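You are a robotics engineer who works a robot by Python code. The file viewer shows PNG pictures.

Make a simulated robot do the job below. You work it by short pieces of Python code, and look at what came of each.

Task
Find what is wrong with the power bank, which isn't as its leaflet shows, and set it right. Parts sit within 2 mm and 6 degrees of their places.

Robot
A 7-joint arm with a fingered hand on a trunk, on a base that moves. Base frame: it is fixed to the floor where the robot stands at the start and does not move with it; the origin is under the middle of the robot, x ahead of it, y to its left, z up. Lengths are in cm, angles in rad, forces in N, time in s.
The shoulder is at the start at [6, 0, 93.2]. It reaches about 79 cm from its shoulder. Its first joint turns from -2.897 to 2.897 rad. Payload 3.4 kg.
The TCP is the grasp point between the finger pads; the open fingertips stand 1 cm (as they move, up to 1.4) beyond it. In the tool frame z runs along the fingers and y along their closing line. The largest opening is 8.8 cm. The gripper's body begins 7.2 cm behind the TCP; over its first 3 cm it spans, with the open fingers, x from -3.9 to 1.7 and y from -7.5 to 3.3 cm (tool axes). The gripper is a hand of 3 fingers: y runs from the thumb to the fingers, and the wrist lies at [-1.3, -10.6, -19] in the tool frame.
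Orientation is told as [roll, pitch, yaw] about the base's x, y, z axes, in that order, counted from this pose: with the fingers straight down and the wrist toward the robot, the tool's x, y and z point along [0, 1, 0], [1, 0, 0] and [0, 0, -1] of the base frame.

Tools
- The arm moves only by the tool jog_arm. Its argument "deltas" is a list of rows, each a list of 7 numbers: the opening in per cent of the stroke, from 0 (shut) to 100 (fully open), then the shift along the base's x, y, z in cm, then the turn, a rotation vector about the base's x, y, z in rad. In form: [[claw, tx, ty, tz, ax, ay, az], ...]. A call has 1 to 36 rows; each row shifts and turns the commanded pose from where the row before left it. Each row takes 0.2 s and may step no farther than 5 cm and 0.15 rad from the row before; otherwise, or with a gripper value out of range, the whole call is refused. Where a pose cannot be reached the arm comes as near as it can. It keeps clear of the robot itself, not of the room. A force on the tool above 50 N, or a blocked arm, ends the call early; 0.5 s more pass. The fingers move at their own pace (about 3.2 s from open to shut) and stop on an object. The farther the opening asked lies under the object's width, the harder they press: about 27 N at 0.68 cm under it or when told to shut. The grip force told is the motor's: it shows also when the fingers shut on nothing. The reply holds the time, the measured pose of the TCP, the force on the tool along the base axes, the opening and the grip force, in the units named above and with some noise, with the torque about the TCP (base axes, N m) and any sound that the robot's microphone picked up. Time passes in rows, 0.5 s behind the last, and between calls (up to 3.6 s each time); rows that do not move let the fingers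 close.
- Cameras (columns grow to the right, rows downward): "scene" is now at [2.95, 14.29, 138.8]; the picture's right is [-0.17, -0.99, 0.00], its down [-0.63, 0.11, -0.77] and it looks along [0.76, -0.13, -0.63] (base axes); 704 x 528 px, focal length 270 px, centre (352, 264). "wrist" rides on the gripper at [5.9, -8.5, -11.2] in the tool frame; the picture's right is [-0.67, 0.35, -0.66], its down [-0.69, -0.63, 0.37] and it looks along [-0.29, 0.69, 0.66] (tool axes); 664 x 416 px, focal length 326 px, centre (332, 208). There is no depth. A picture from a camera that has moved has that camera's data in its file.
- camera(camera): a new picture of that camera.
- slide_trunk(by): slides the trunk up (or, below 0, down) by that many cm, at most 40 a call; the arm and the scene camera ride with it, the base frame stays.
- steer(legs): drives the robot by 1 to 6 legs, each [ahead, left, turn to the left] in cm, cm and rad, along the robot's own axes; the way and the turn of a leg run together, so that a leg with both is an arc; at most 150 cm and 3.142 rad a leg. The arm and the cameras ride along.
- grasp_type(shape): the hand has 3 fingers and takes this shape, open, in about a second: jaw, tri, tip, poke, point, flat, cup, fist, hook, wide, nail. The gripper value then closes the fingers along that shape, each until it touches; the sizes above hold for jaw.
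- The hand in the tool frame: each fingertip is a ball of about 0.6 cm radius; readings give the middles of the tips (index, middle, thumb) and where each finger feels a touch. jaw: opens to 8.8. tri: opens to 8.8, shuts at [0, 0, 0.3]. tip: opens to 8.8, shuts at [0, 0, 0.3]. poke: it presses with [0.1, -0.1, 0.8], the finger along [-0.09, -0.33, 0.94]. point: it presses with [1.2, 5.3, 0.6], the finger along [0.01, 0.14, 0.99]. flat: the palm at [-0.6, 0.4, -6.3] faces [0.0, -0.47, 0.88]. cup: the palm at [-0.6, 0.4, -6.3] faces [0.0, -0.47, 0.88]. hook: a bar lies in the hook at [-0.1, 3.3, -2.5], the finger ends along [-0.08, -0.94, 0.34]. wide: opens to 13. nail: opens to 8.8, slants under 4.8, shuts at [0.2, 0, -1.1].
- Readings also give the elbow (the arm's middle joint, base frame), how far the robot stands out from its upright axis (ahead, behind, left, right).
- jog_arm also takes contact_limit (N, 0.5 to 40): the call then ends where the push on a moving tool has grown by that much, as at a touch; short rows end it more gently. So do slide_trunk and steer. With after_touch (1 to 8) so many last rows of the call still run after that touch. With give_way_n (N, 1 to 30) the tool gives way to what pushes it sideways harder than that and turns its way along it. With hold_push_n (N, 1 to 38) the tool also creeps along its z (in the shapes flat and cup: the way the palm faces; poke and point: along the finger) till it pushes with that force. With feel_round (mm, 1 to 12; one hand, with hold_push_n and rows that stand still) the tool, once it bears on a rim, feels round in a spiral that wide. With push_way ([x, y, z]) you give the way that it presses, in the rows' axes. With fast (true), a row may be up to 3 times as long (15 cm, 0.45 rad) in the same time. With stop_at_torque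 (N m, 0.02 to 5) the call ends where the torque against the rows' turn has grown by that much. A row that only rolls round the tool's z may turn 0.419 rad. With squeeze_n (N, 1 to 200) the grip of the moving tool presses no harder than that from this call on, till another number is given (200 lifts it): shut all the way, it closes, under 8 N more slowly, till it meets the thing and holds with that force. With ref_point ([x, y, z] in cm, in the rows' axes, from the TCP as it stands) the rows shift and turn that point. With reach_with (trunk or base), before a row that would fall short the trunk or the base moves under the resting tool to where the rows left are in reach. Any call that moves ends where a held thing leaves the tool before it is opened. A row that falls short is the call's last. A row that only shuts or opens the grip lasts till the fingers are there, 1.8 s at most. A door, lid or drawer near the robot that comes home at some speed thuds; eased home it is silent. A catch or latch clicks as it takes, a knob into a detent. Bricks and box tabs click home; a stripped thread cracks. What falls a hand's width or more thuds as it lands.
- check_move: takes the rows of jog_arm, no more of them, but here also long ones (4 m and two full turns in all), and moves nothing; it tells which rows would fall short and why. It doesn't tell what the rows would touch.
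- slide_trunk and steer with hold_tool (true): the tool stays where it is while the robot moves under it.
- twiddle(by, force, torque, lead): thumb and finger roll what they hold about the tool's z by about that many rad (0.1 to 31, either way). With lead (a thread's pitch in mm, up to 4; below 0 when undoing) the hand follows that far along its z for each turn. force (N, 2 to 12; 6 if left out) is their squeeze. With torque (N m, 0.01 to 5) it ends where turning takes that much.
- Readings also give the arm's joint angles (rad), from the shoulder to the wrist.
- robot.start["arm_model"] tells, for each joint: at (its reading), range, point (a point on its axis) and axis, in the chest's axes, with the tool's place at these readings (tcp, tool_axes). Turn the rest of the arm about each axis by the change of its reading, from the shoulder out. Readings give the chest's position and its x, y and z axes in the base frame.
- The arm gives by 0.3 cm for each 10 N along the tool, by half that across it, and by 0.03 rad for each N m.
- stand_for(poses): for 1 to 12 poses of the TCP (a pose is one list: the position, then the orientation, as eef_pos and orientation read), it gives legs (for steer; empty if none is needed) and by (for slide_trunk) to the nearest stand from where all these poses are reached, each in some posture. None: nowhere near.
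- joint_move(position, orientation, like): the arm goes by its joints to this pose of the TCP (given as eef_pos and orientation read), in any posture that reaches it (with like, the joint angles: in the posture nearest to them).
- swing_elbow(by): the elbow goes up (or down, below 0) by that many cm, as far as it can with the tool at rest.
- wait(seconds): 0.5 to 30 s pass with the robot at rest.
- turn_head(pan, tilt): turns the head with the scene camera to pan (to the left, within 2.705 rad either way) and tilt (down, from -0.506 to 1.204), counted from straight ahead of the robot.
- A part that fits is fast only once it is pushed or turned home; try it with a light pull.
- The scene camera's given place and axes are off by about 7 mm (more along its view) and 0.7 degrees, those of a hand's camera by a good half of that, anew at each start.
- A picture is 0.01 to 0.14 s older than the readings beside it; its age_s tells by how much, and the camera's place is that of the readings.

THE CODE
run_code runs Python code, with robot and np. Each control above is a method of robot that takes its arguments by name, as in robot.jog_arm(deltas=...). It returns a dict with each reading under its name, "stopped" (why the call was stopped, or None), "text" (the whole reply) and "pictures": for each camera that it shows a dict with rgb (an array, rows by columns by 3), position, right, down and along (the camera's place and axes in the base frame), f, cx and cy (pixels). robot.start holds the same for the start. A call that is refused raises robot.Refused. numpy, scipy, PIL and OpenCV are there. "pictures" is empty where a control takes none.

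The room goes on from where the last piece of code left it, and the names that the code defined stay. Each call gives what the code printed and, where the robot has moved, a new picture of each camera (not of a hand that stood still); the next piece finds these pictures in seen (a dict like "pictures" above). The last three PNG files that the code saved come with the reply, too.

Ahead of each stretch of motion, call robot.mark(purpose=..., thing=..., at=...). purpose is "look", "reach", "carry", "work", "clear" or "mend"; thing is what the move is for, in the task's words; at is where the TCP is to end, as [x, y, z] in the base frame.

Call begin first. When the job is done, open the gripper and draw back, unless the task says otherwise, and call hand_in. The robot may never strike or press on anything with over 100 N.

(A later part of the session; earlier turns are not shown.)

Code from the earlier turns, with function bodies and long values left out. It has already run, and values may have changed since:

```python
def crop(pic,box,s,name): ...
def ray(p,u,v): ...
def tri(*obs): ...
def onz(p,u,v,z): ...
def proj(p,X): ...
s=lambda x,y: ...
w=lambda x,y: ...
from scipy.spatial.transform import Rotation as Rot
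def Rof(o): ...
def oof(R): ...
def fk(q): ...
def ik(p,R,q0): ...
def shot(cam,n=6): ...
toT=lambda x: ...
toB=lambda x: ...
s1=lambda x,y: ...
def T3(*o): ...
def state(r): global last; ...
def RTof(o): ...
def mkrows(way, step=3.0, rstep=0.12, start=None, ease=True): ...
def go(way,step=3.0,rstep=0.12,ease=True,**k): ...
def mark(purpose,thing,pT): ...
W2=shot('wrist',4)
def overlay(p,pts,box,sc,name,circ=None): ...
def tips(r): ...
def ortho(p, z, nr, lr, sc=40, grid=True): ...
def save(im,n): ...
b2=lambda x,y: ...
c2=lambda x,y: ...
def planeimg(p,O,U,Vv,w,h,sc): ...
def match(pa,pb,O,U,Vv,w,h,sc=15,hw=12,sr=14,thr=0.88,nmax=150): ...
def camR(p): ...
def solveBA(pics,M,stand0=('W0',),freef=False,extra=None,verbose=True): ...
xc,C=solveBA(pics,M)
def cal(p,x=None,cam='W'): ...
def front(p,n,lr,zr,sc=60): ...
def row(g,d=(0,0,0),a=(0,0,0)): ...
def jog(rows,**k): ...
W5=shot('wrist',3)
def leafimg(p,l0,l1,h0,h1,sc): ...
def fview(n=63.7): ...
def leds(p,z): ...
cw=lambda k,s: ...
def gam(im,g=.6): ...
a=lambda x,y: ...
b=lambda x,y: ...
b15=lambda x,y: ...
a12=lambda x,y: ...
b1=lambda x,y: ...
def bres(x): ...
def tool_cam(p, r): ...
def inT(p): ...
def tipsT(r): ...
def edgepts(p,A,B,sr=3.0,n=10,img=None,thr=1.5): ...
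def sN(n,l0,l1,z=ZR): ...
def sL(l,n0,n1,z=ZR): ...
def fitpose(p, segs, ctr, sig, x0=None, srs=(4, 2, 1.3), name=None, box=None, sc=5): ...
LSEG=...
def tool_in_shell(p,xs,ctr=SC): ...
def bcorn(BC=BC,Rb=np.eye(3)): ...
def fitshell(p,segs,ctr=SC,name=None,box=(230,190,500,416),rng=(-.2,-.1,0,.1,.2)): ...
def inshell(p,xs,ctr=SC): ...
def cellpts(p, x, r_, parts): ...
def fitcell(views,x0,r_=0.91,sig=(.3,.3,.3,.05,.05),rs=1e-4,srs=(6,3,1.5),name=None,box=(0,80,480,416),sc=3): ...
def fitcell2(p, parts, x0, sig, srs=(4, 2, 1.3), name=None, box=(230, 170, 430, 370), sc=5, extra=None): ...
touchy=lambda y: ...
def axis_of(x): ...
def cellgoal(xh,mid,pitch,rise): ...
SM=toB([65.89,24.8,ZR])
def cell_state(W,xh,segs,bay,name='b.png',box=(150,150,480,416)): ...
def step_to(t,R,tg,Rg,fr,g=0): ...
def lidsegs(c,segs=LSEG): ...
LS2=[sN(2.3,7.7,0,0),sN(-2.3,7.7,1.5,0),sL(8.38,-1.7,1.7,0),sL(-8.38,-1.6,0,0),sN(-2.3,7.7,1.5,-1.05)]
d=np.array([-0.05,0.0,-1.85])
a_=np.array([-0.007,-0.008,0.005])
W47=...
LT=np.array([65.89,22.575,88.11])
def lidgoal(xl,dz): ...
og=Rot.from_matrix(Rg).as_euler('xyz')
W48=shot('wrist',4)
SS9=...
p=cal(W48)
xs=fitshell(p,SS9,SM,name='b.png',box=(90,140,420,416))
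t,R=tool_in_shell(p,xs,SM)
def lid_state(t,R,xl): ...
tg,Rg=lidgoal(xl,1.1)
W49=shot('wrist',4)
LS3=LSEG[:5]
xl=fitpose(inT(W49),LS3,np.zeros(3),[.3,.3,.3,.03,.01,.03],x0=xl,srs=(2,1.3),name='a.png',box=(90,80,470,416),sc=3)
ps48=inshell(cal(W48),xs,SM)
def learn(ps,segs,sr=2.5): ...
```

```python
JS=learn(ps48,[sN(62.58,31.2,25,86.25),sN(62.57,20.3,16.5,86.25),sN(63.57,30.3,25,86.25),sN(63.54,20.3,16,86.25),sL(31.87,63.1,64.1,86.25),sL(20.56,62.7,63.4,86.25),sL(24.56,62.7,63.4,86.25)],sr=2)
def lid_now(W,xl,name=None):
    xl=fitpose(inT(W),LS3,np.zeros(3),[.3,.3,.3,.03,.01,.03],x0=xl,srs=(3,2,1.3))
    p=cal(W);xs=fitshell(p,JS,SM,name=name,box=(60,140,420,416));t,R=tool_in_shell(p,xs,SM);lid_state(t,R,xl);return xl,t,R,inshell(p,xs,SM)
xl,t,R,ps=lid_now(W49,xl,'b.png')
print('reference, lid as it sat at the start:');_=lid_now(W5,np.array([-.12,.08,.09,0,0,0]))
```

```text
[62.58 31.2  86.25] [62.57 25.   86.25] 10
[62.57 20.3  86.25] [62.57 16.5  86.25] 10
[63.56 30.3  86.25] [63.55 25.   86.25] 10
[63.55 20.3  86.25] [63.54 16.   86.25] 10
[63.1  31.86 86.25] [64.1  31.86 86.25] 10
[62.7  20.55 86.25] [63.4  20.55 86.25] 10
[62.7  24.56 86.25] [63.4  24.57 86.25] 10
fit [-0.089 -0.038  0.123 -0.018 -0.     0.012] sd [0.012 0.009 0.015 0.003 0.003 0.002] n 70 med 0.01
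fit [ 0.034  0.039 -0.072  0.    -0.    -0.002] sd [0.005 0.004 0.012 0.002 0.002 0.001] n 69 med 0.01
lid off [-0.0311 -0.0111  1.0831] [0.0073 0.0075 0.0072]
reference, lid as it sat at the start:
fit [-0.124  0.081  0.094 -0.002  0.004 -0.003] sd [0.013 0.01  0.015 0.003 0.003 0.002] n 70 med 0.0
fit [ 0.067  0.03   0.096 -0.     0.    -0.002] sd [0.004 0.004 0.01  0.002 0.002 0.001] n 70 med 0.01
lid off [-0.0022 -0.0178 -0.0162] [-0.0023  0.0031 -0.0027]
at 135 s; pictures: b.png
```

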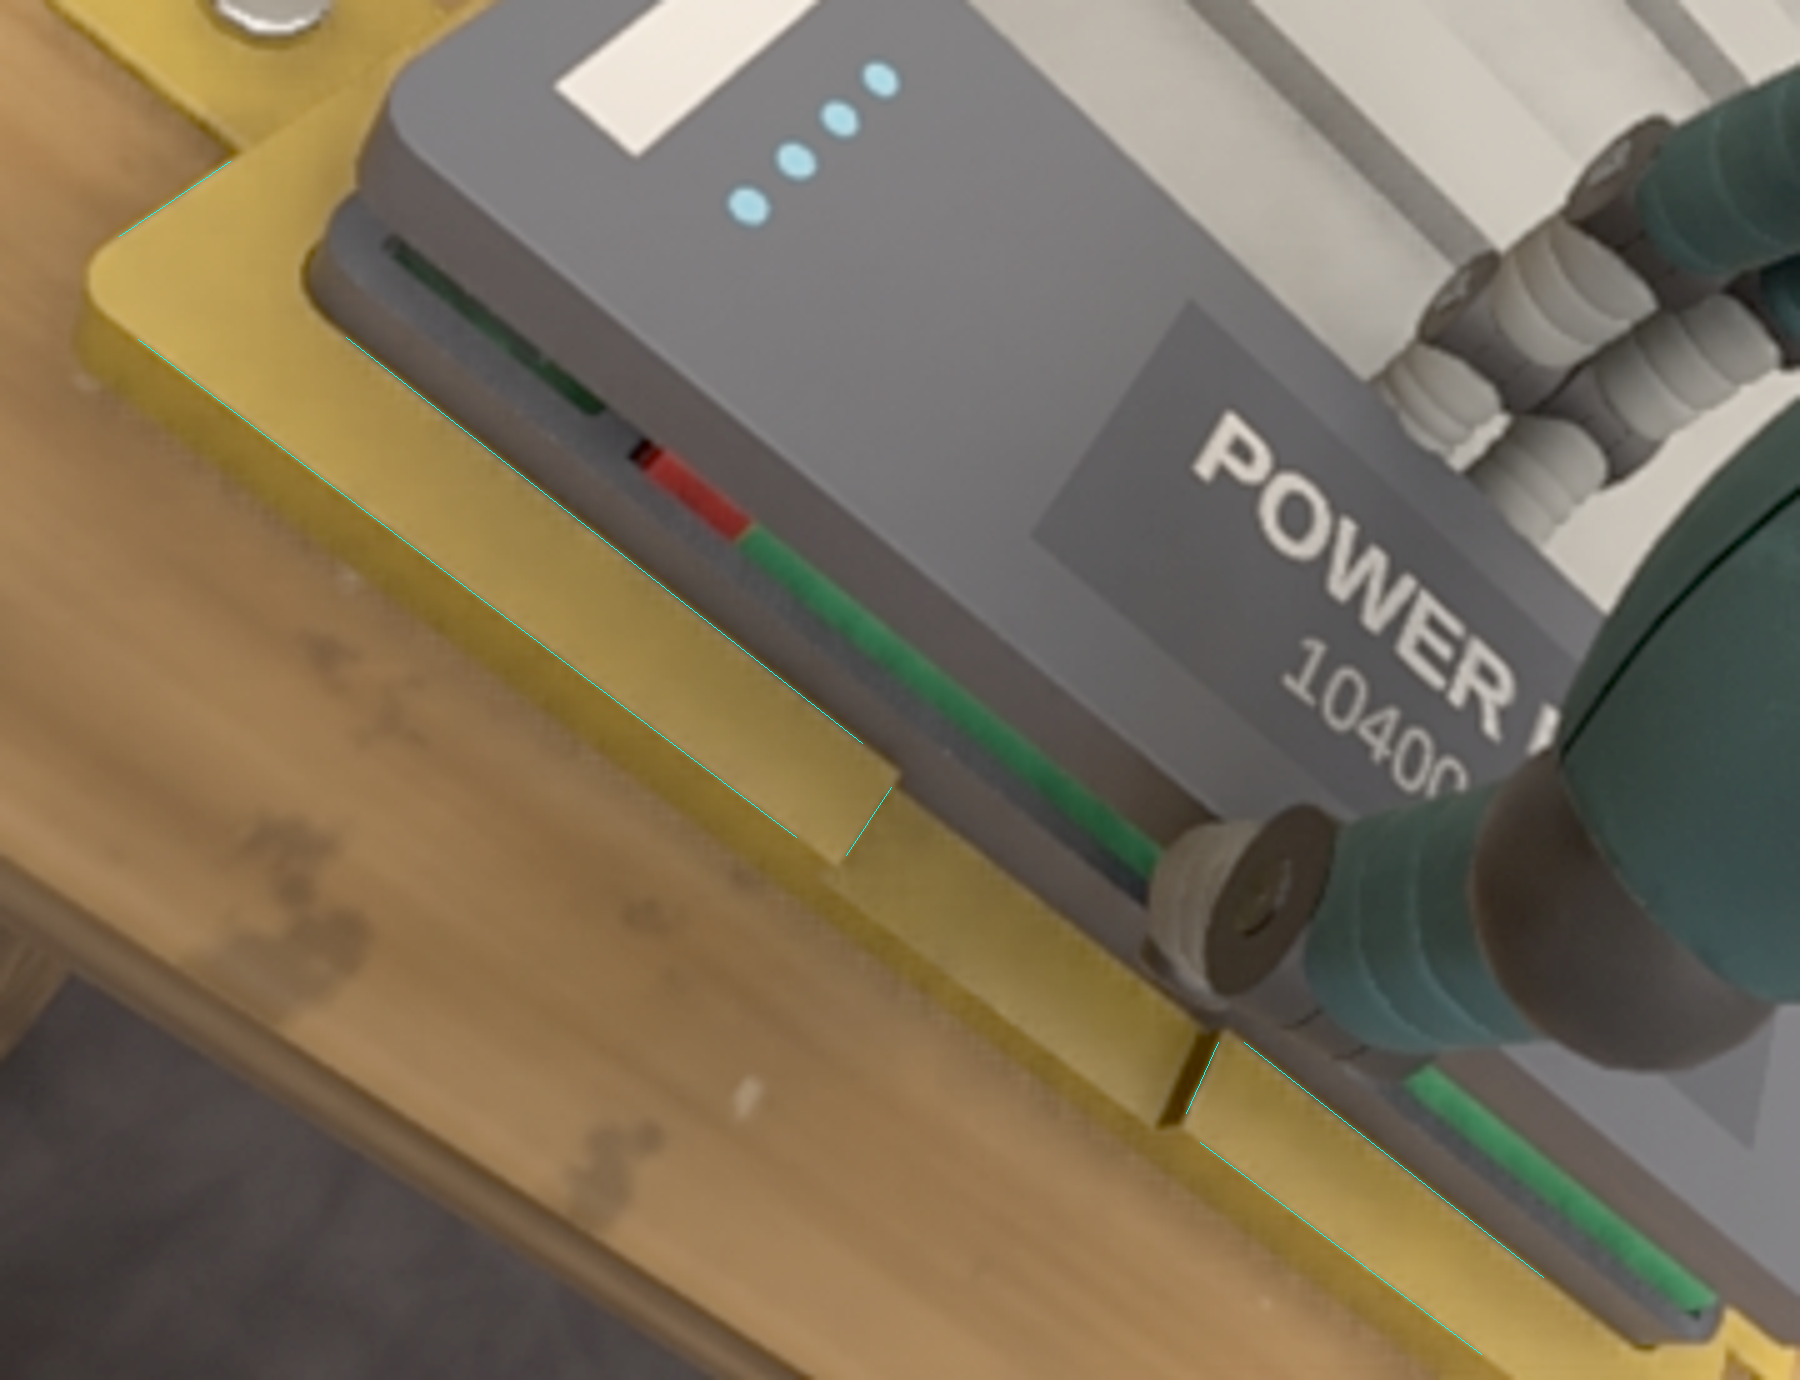

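```python
r=jog([row(0,(0.015,0,-0.3),(-0.003,-0.003,-0.004))]*2+[row(0,(0,0,-0.15))]*4+[row(0)]*2,contact_limit=6)
W50=shot('wrist',4)
xl,t,R,ps=lid_now(W50,xl)
save(front(ps,63.59,(12,33),(84.5,90),62),'a.png')
crop(gam(W50['rgb'],.7),(60,80,470,416),3.3,'b.png')
```

```text
T [65.96 22.59 88.09] [ 0.015  0.001 -0.016] F [-0.59  1.06  4.4 ] M [0.02 0.01 0.  ] open 3.88 grip 15.3 stop None
    mean force: [0.55, -0.57, 2.93]
    fingertips: [[0.49, 2.5, 0.34], [-0.96, 2.56, 0.26], [-0.09, -2.75, 0.31]]
    touch: [[0.46, 2.14, 0.27], [-1.01, 2.22, 0.27], [-0.12, -2.36, 0.28]]
    joint angles: [1.381, -0.922, 0.815, 2.091, 1.045, 1.248, -0.695]
    joints allow a turn about the tool's z of: [2.094, -2.443]
fit [-0.095 -0.039  0.172 -0.018  0.002  0.015] sd [0.013 0.009 0.015 0.003 0.003 0.002] n 70 med 0.02
fit [-0.05  -0.032 -0.01   0.     0.     0.   ] sd [0.004 0.004 0.01  0.002 0.002 0.001] n 69 med 0.01
lid off [-0.035   0.0156  0.0915] [-0.0016  0.0039 -0.0001]
at 136 s; pictures: scene, wrist, a.png, b.png
```

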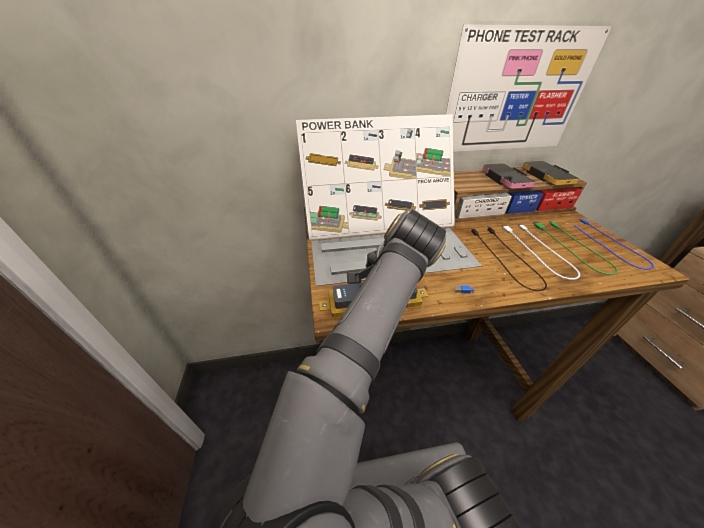

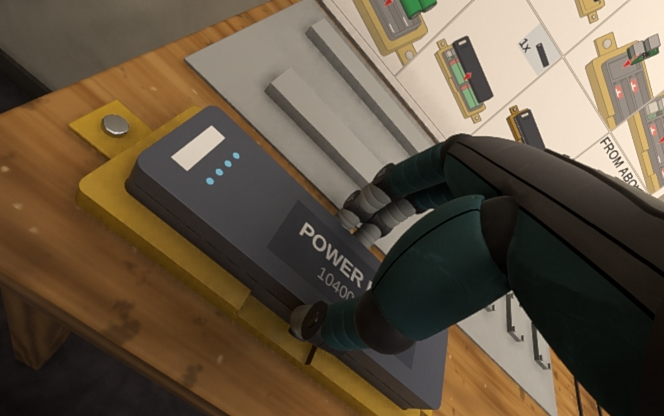

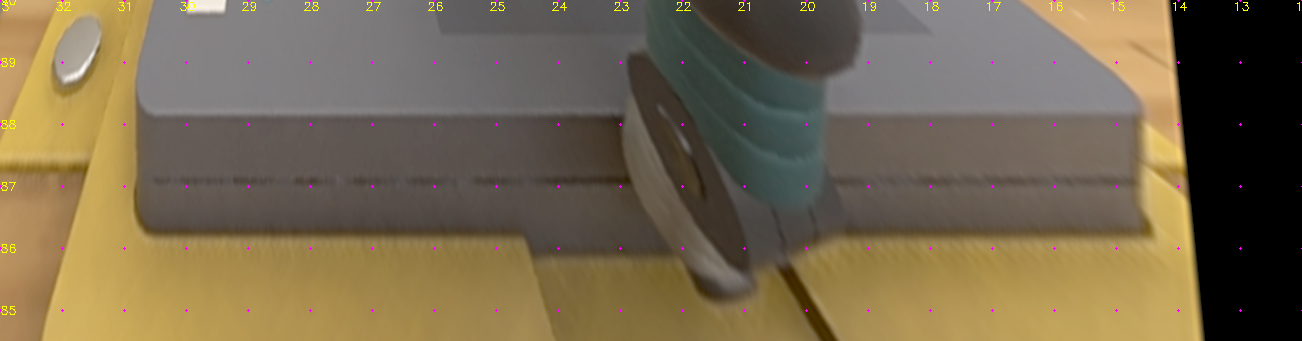

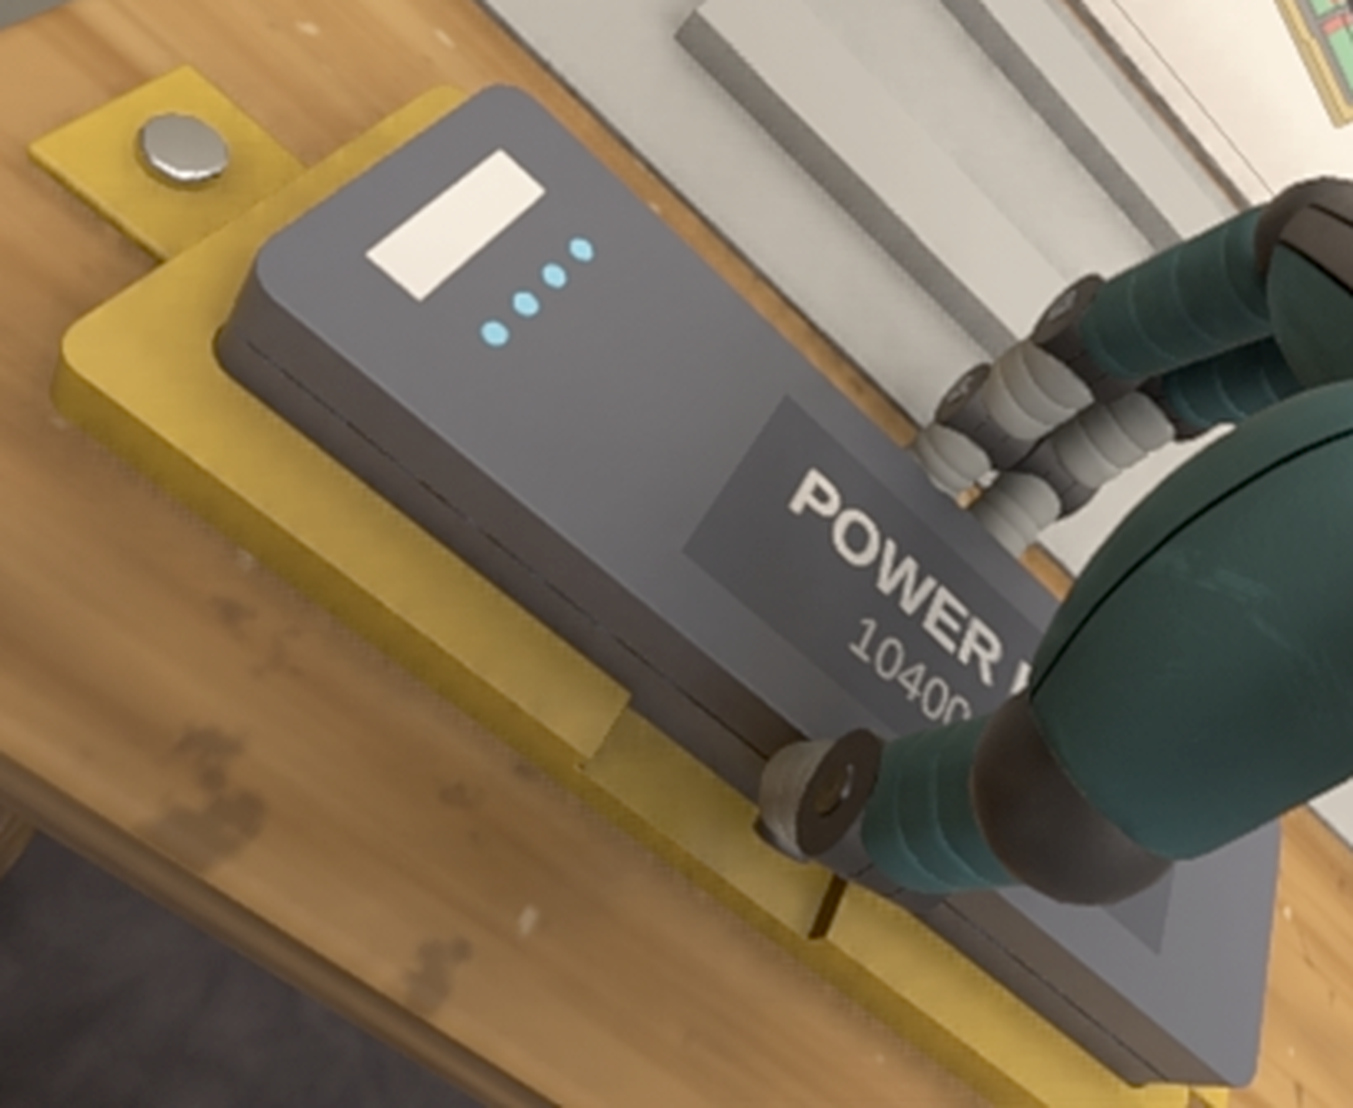

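```python
mark('work','power bank lid',(65.95,22.6,87.9))
r=jog([row(0,(0.01,0,-0.12))]*4+[row(0)]*2,contact_limit=12,squeeze_n=22)
W51=shot('wrist',4)
xl,t,R,ps=lid_now(W51,xl)
save(front(ps,63.59,(12,33),(84.5,90),62),'a.png')
```

```text
T [65.9  22.67 87.9 ] [ 0.017 -0.007 -0.018] F [-0.11 -0.89 11.3 ] M [-0.04 -0.04  0.  ] open 3.63 grip 22.2 stop None
    mean force: [-0.97, -0.84, 11.13]
    fingertips: [[0.49, 2.5, 0.34], [-0.96, 2.56, 0.26], [-0.01, -2.65, 0.2]]
    touch: [[0.49, 2.18, 0.28], [-0.98, 2.25, 0.29], [-0.05, -2.44, 0.23]]
    joint angles: [1.375, -0.923, 0.817, 2.098, 1.049, 1.239, -0.696]
    joints allow a turn about the tool's z of: [2.094, -2.443]
fit [-0.069 -0.035  0.283 -0.017  0.008  0.017] sd [0.013 0.009 0.015 0.003 0.003 0.002] n 70 med 0.01
fit [-0.     0.02   0.102  0.001  0.    -0.001] sd [0.004 0.004 0.01  0.002 0.002 0.001] n 69 med 0.01
lid off [-0.0043  0.0177  0.07  ] [-0.0023  0.0043  0.0008]
at 138 s; pictures: scene, wrist, a.png
```

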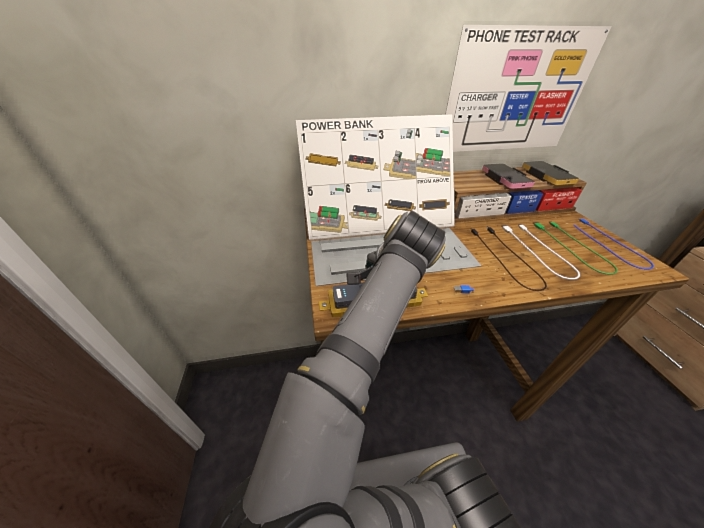

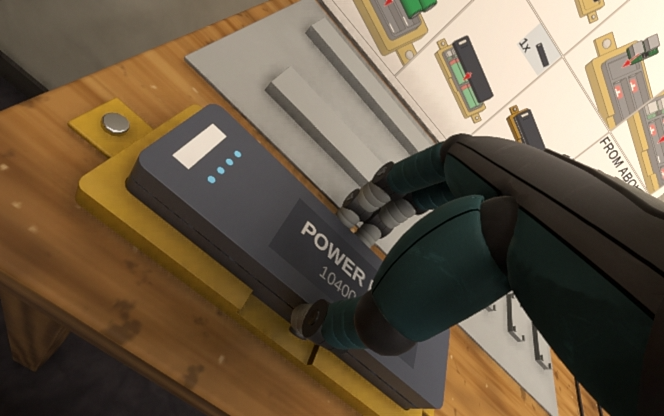

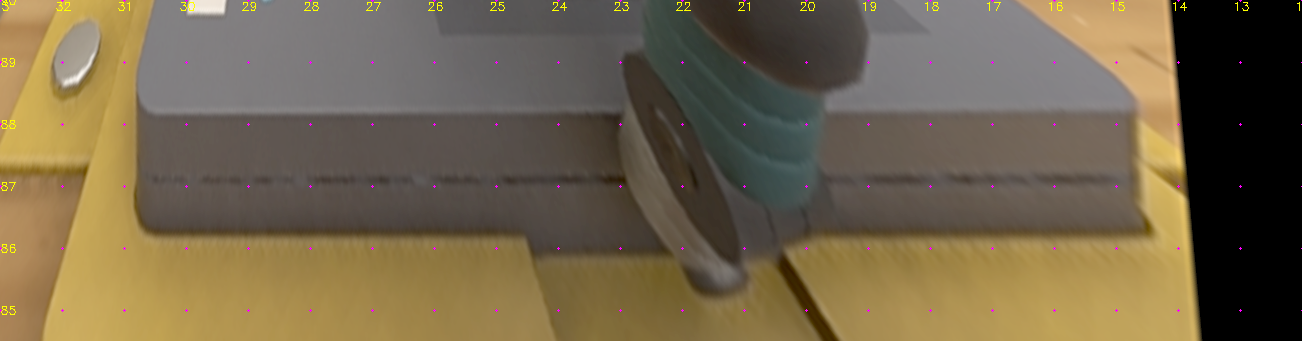

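```python
r=jog([row(0,(0,0,-0.13))]*4+[row(0)]*2,contact_limit=12,squeeze_n=30)
W52=shot('wrist',4)
xl,t,R,ps=lid_now(W52,xl)
save(front(ps,63.59,(12,33),(84.5,90),62),'a.png')
```

```text
T [65.95 22.6  87.74] [ 0.013 -0.007 -0.015] F [-1.92 -0.58 19.1 ] M [-0.04  0.01 -0.03] open 3.54 grip 27.2 stop None
    mean force: [-1.5, -0.41, 19.3]
    fingertips: [[0.49, 2.5, 0.34], [-0.96, 2.66, 0.33], [-0.01, -2.65, 0.2]]
    touch: [[0.52, 2.23, 0.27], [-0.89, 2.36, 0.28], [-0.13, -2.43, 0.23]]
    joint angles: [1.372, -0.923, 0.82, 2.105, 1.052, 1.229, -0.7]
    joints allow a turn about the tool's z of: [2.269, -2.618]
    heard: snap
fit [-0.061 -0.018  0.361 -0.017  0.011  0.018] sd [0.013 0.009 0.015 0.003 0.003 0.002] n 70 med 0.01
fit [-0.015 -0.008  0.066 -0.     0.    -0.   ] sd [0.004 0.004 0.009 0.002 0.002 0.001] n 69 med 0.0
lid off [ 0.0004  0.0293 -0.0238] [-0.0028  0.0031  0.0012]
at 139 s; pictures: scene, wrist, a.png
```

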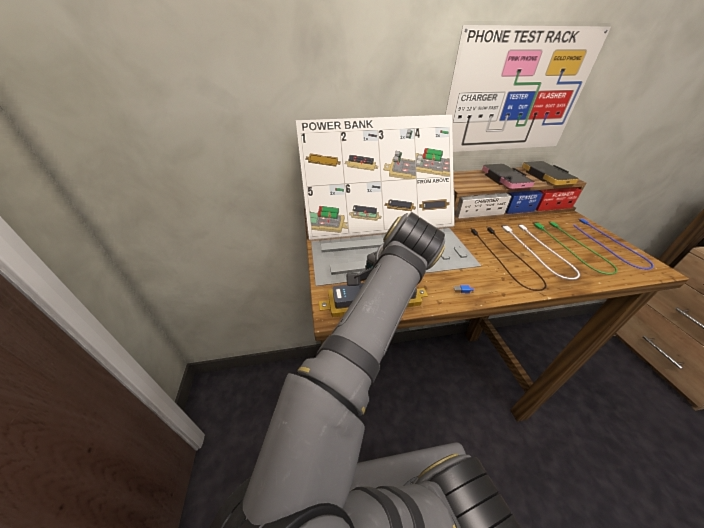

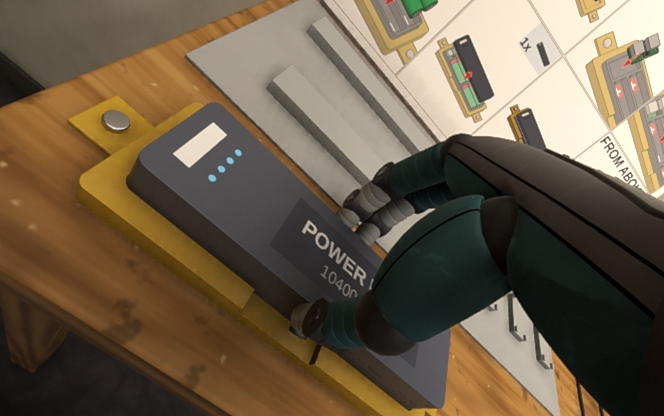

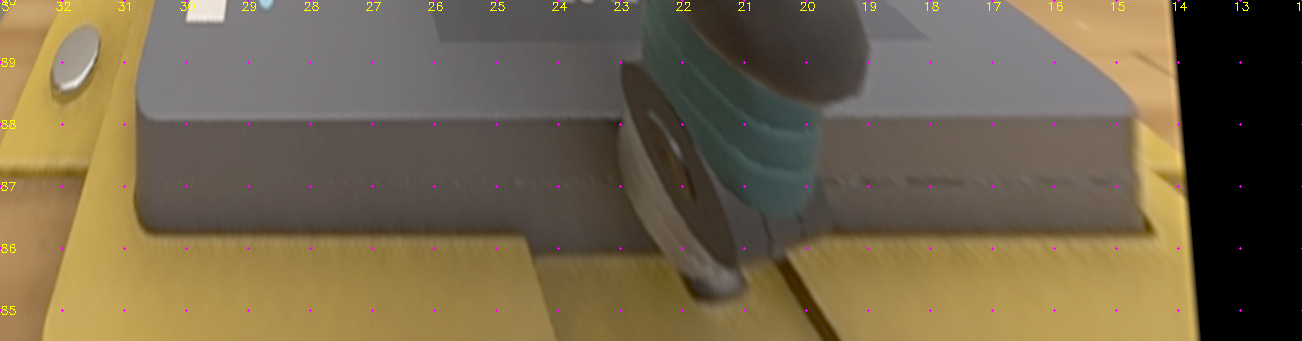

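```python
mark('work','power bank lid',(65.95,22.6,88.0))
r=jog([row(0,(0,0,0.4)),row(0,(0,0,0.4)),row(0,(0,0,0.25)),row(0,(0,0,0.12))]+[row(0)]*4,squeeze_n=15)
W53=shot('wrist',4)
xl,t,R,ps=lid_now(W53,xl)
save(front(ps,63.59,(12,33),(84.5,90),62),'a.png')
```

```text
T [66.09 22.61 88.11] [ 0.017  0.001 -0.016] F [-1.33  0.16 -2.3 ] M [-0.05  0.04 -0.01] open 3.77 grip 15.2 stop None
    mean force: [-1.32, -0.63, -2.53]
    fingertips: [[0.49, 2.5, 0.34], [-0.96, 2.66, 0.33], [-0.04, -2.75, 0.21]]
    touch: [[0.5, 2.19, 0.32], [-0.91, 2.15, 0.33], [0.03, -2.39, 0.21]]
    joint angles: [1.388, -0.923, 0.817, 2.087, 1.049, 1.253, -0.696]
    joints allow a turn about the tool's z of: [2.094, -2.443]
fit [-0.101 -0.012  0.15  -0.027  0.008  0.017] sd [0.012 0.01  0.015 0.003 0.003 0.002] n 70 med 0.04
fit [ 0.068  0.017  0.063  0.     0.    -0.001] sd [0.004 0.004 0.01  0.002 0.002 0.001] n 70 med 0.01
lid off [0.0138 0.0419 0.0714] [-0.0098  0.0087  0.0018]
at 141 s; pictures: scene, wrist, a.png
```

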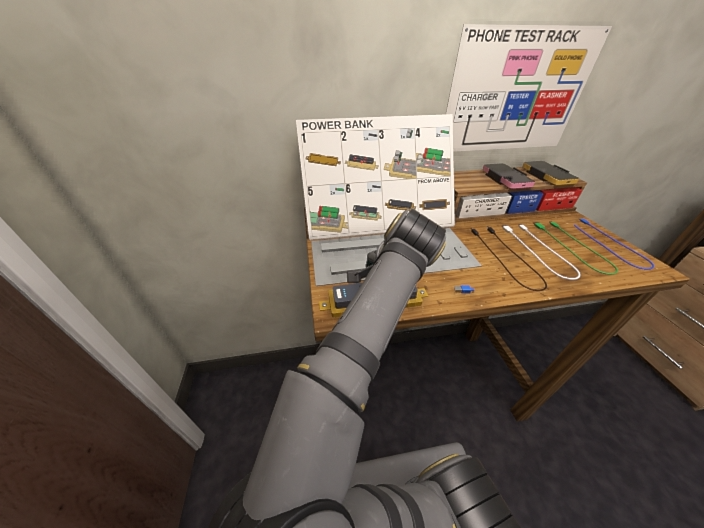

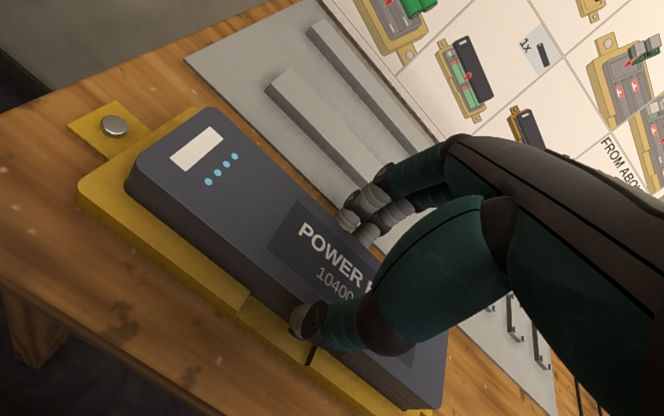

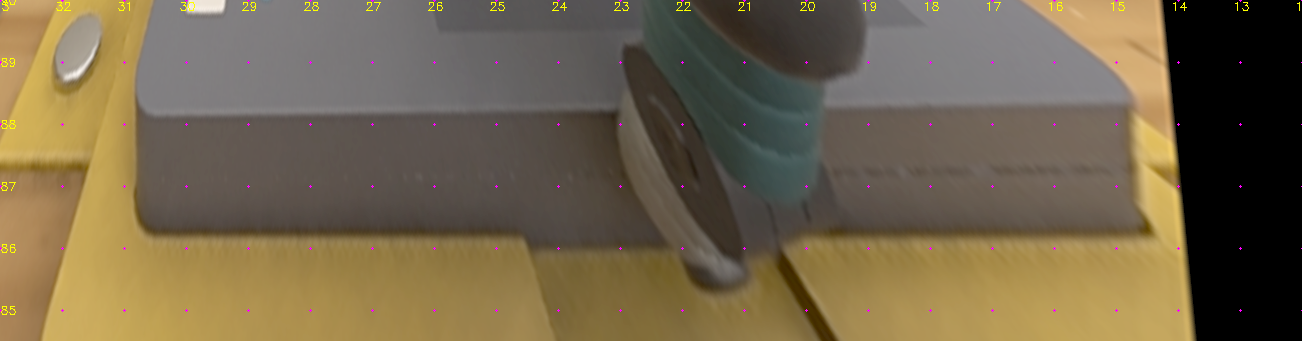

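```python
r=jog([row(0,(-0.06,0,-0.18)),row(0,(0,0,-0.14)),row(0),row(0)])
mark('clear','power bank',(63.5,22.6,100))
r=jog([row(70)]*3)
W54=shot('wrist',4)
LS3=[sN(2.3,7.7,2,0),sN(-2.3,7.7,1.2,0),sL(8.38,-1.7,1.7,0),sL(-8.38,-1.6,1.0,0),sN(-2.3,-5,-7.7,0)]
xl,t,R,ps=lid_now(W54,xl)
save(front(ps,63.59,(12,33),(84.5,90),62),'a.png')
```

```text
T [65.92 22.65 87.96] [ 0.017 -0.001 -0.016] F [ 0.44 -0.05  2.5 ] M [-0.01 -0.03  0.04] open 3.84 grip 14.5 stop None
    mean force: [0.87, -0.78, 2.0]
    fingertips: [[0.49, 2.5, 0.34], [-0.96, 2.66, 0.33], [-0.05, -2.7, 0.18]]
    touch: [[0.45, 2.27, 0.43], [-0.92, 2.14, 0.29], [0.02, -2.38, 0.12]]
    joint angles: [1.382, -0.925, 0.817, 2.096, 1.051, 1.248, -0.7]
    joints allow a turn about the tool's z of: [2.094, -2.443]
T [65.91 22.71 87.8 ] [ 0.017 -0.001 -0.016] F [-0.67  0.4  -0.5 ] M [-0.02  0.   -0.01] open 6.1 grip 0.1 stop None
    mean force: [0.16, -0.03, 0.76]
    fingertips: [[0.61, 3.64, 0.32], [-0.89, 3.59, 0.3], [-0.04, -3.87, 0.16]]
    joint angles: [1.381, -0.927, 0.817, 2.098, 1.051, 1.246, -0.7]
    joints allow a turn about the tool's z of: [2.094, -2.443]
fit [-0.078 -0.014  0.296 -0.017  0.003  0.018] sd [0.014 0.01  0.016 0.003 0.004 0.002] n 66 med 0.01
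fit [ 0.024  0.005  0.079 -0.001  0.    -0.001] sd [0.005 0.004 0.011 0.002 0.002 0.001] n 67 med 0.03
lid off [-0.0352  0.0268 -0.0265] [-0.0005  0.004   0.0024]
at 144 s; pictures: scene, wrist, a.png
```

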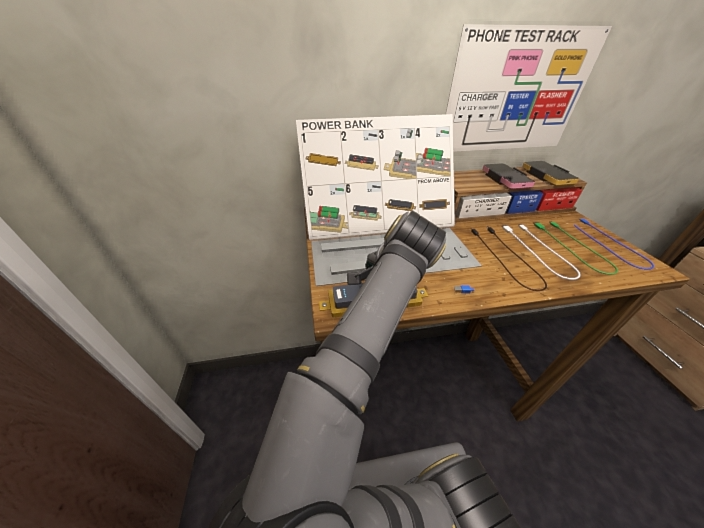

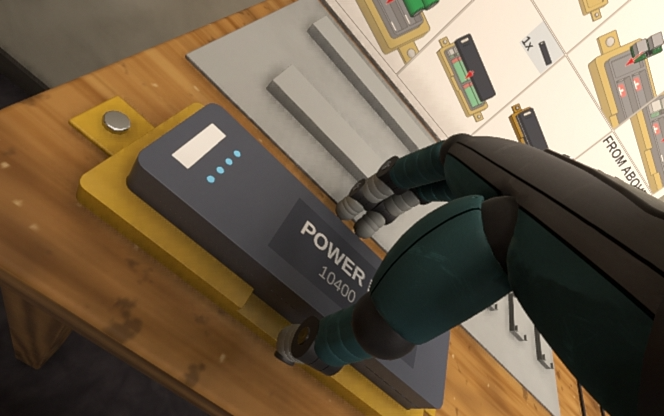

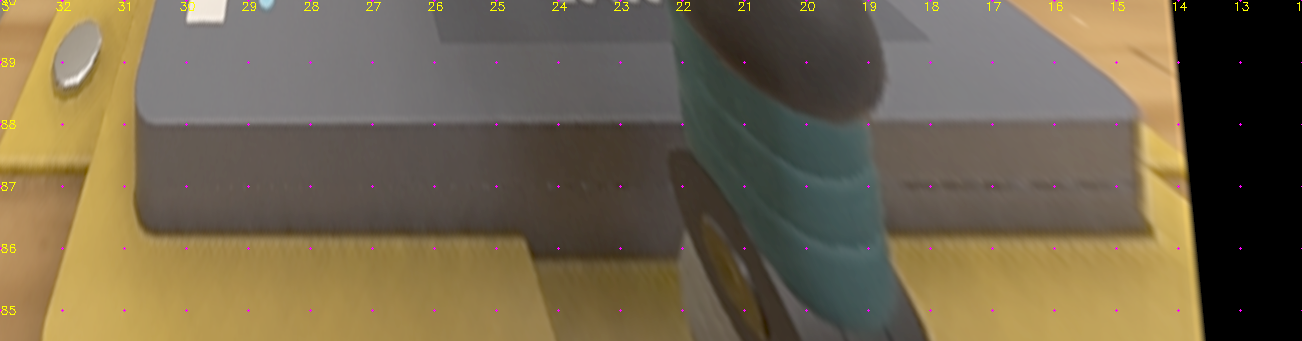

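```python
mark('clear','power bank',(62,22.6,102))
r=go([((65.9,22.7,92),(0,0,0),100),((62,22.6,102),(0,0,0),100)],step=2.5)
W55=shot('wrist',4);S55=shot('scene',4)
save(np.vstack([gam(ortho(C['W2'],88.11,(61,71),(10,35),50),.8),gam(ortho(cal(W55),88.11,(61,71),(10,35),50),.8)]),'a.png')
print(leds(cal(W55),88.11).mean(0),leds(cal(W2),88.11).mean(0))
```

```text
T [ 61.96  22.6  101.98] [ 0.004 -0.001 -0.   ] F [-0.82  1.4   0.  ] M [ 0.04  0.01 -0.01] open 8.26 grip 0.0 stop None
    fingertips: [[0.54, 4.85, 0.2], [-0.88, 4.94, 0.32], [0.0, -5.18, 0.11]]
    joint angles: [1.428, -0.782, 0.597, 1.63, 0.892, 1.616, -0.572]
    joints allow a turn about the tool's z of: [1.571, -1.745]
[66.22 28.77 88.11] [65.985  28.8025 88.11  ]
at 146 s; pictures: scene, wrist, a.png
```

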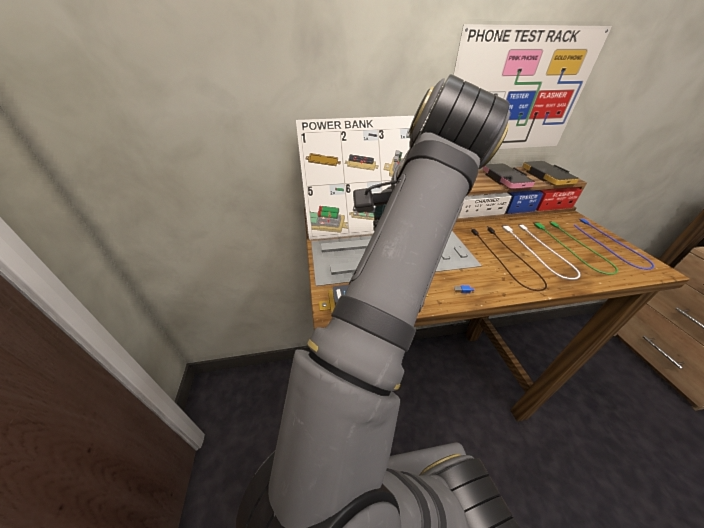

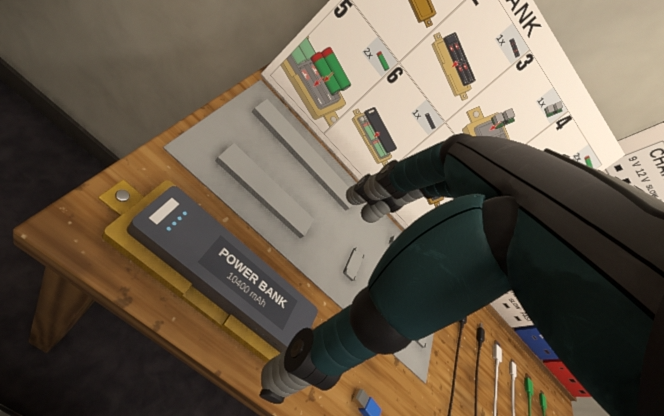

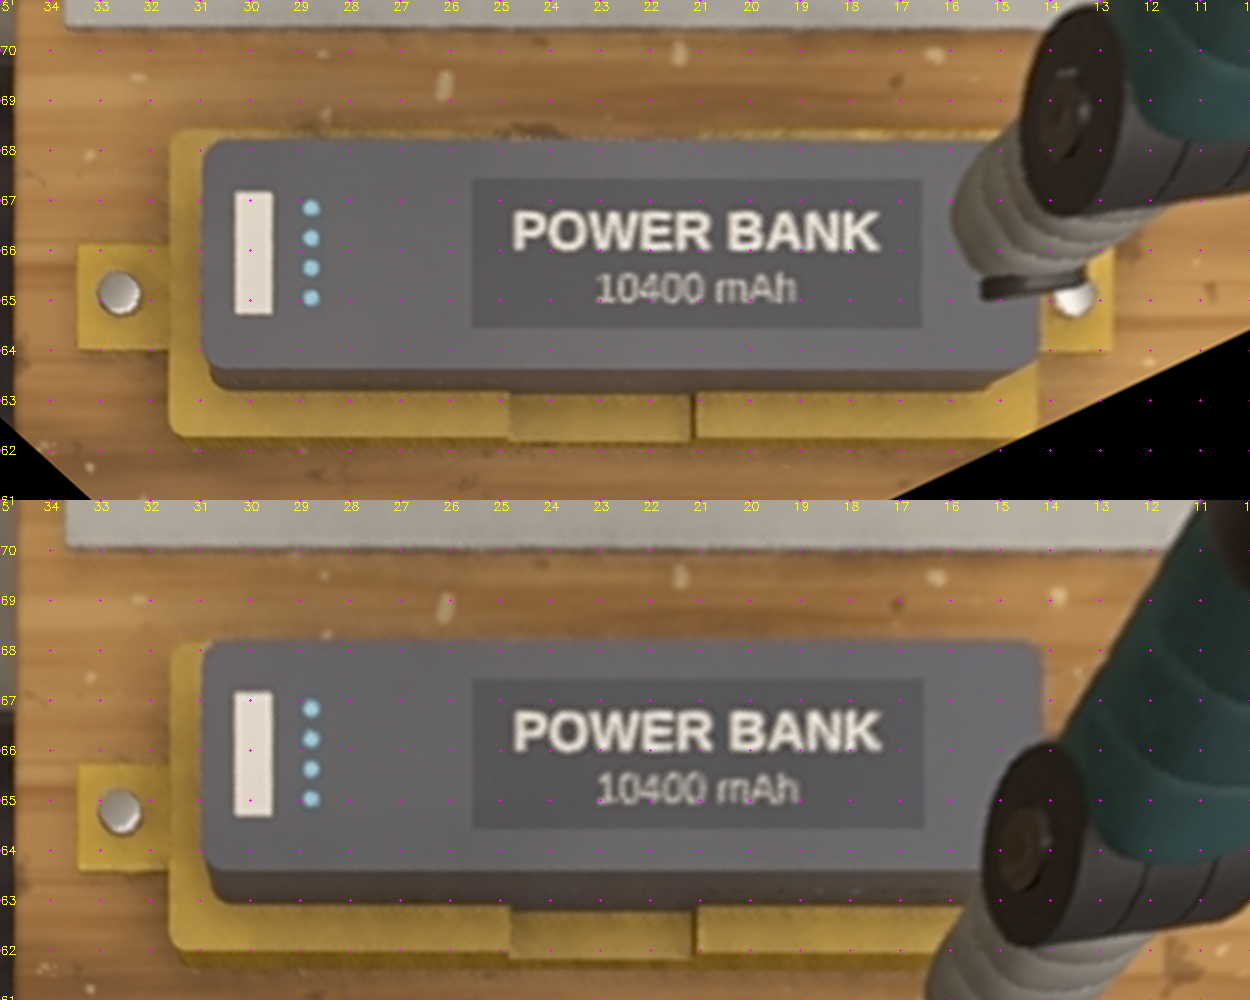

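Request:
hand_in()

```text
Handed in.
```

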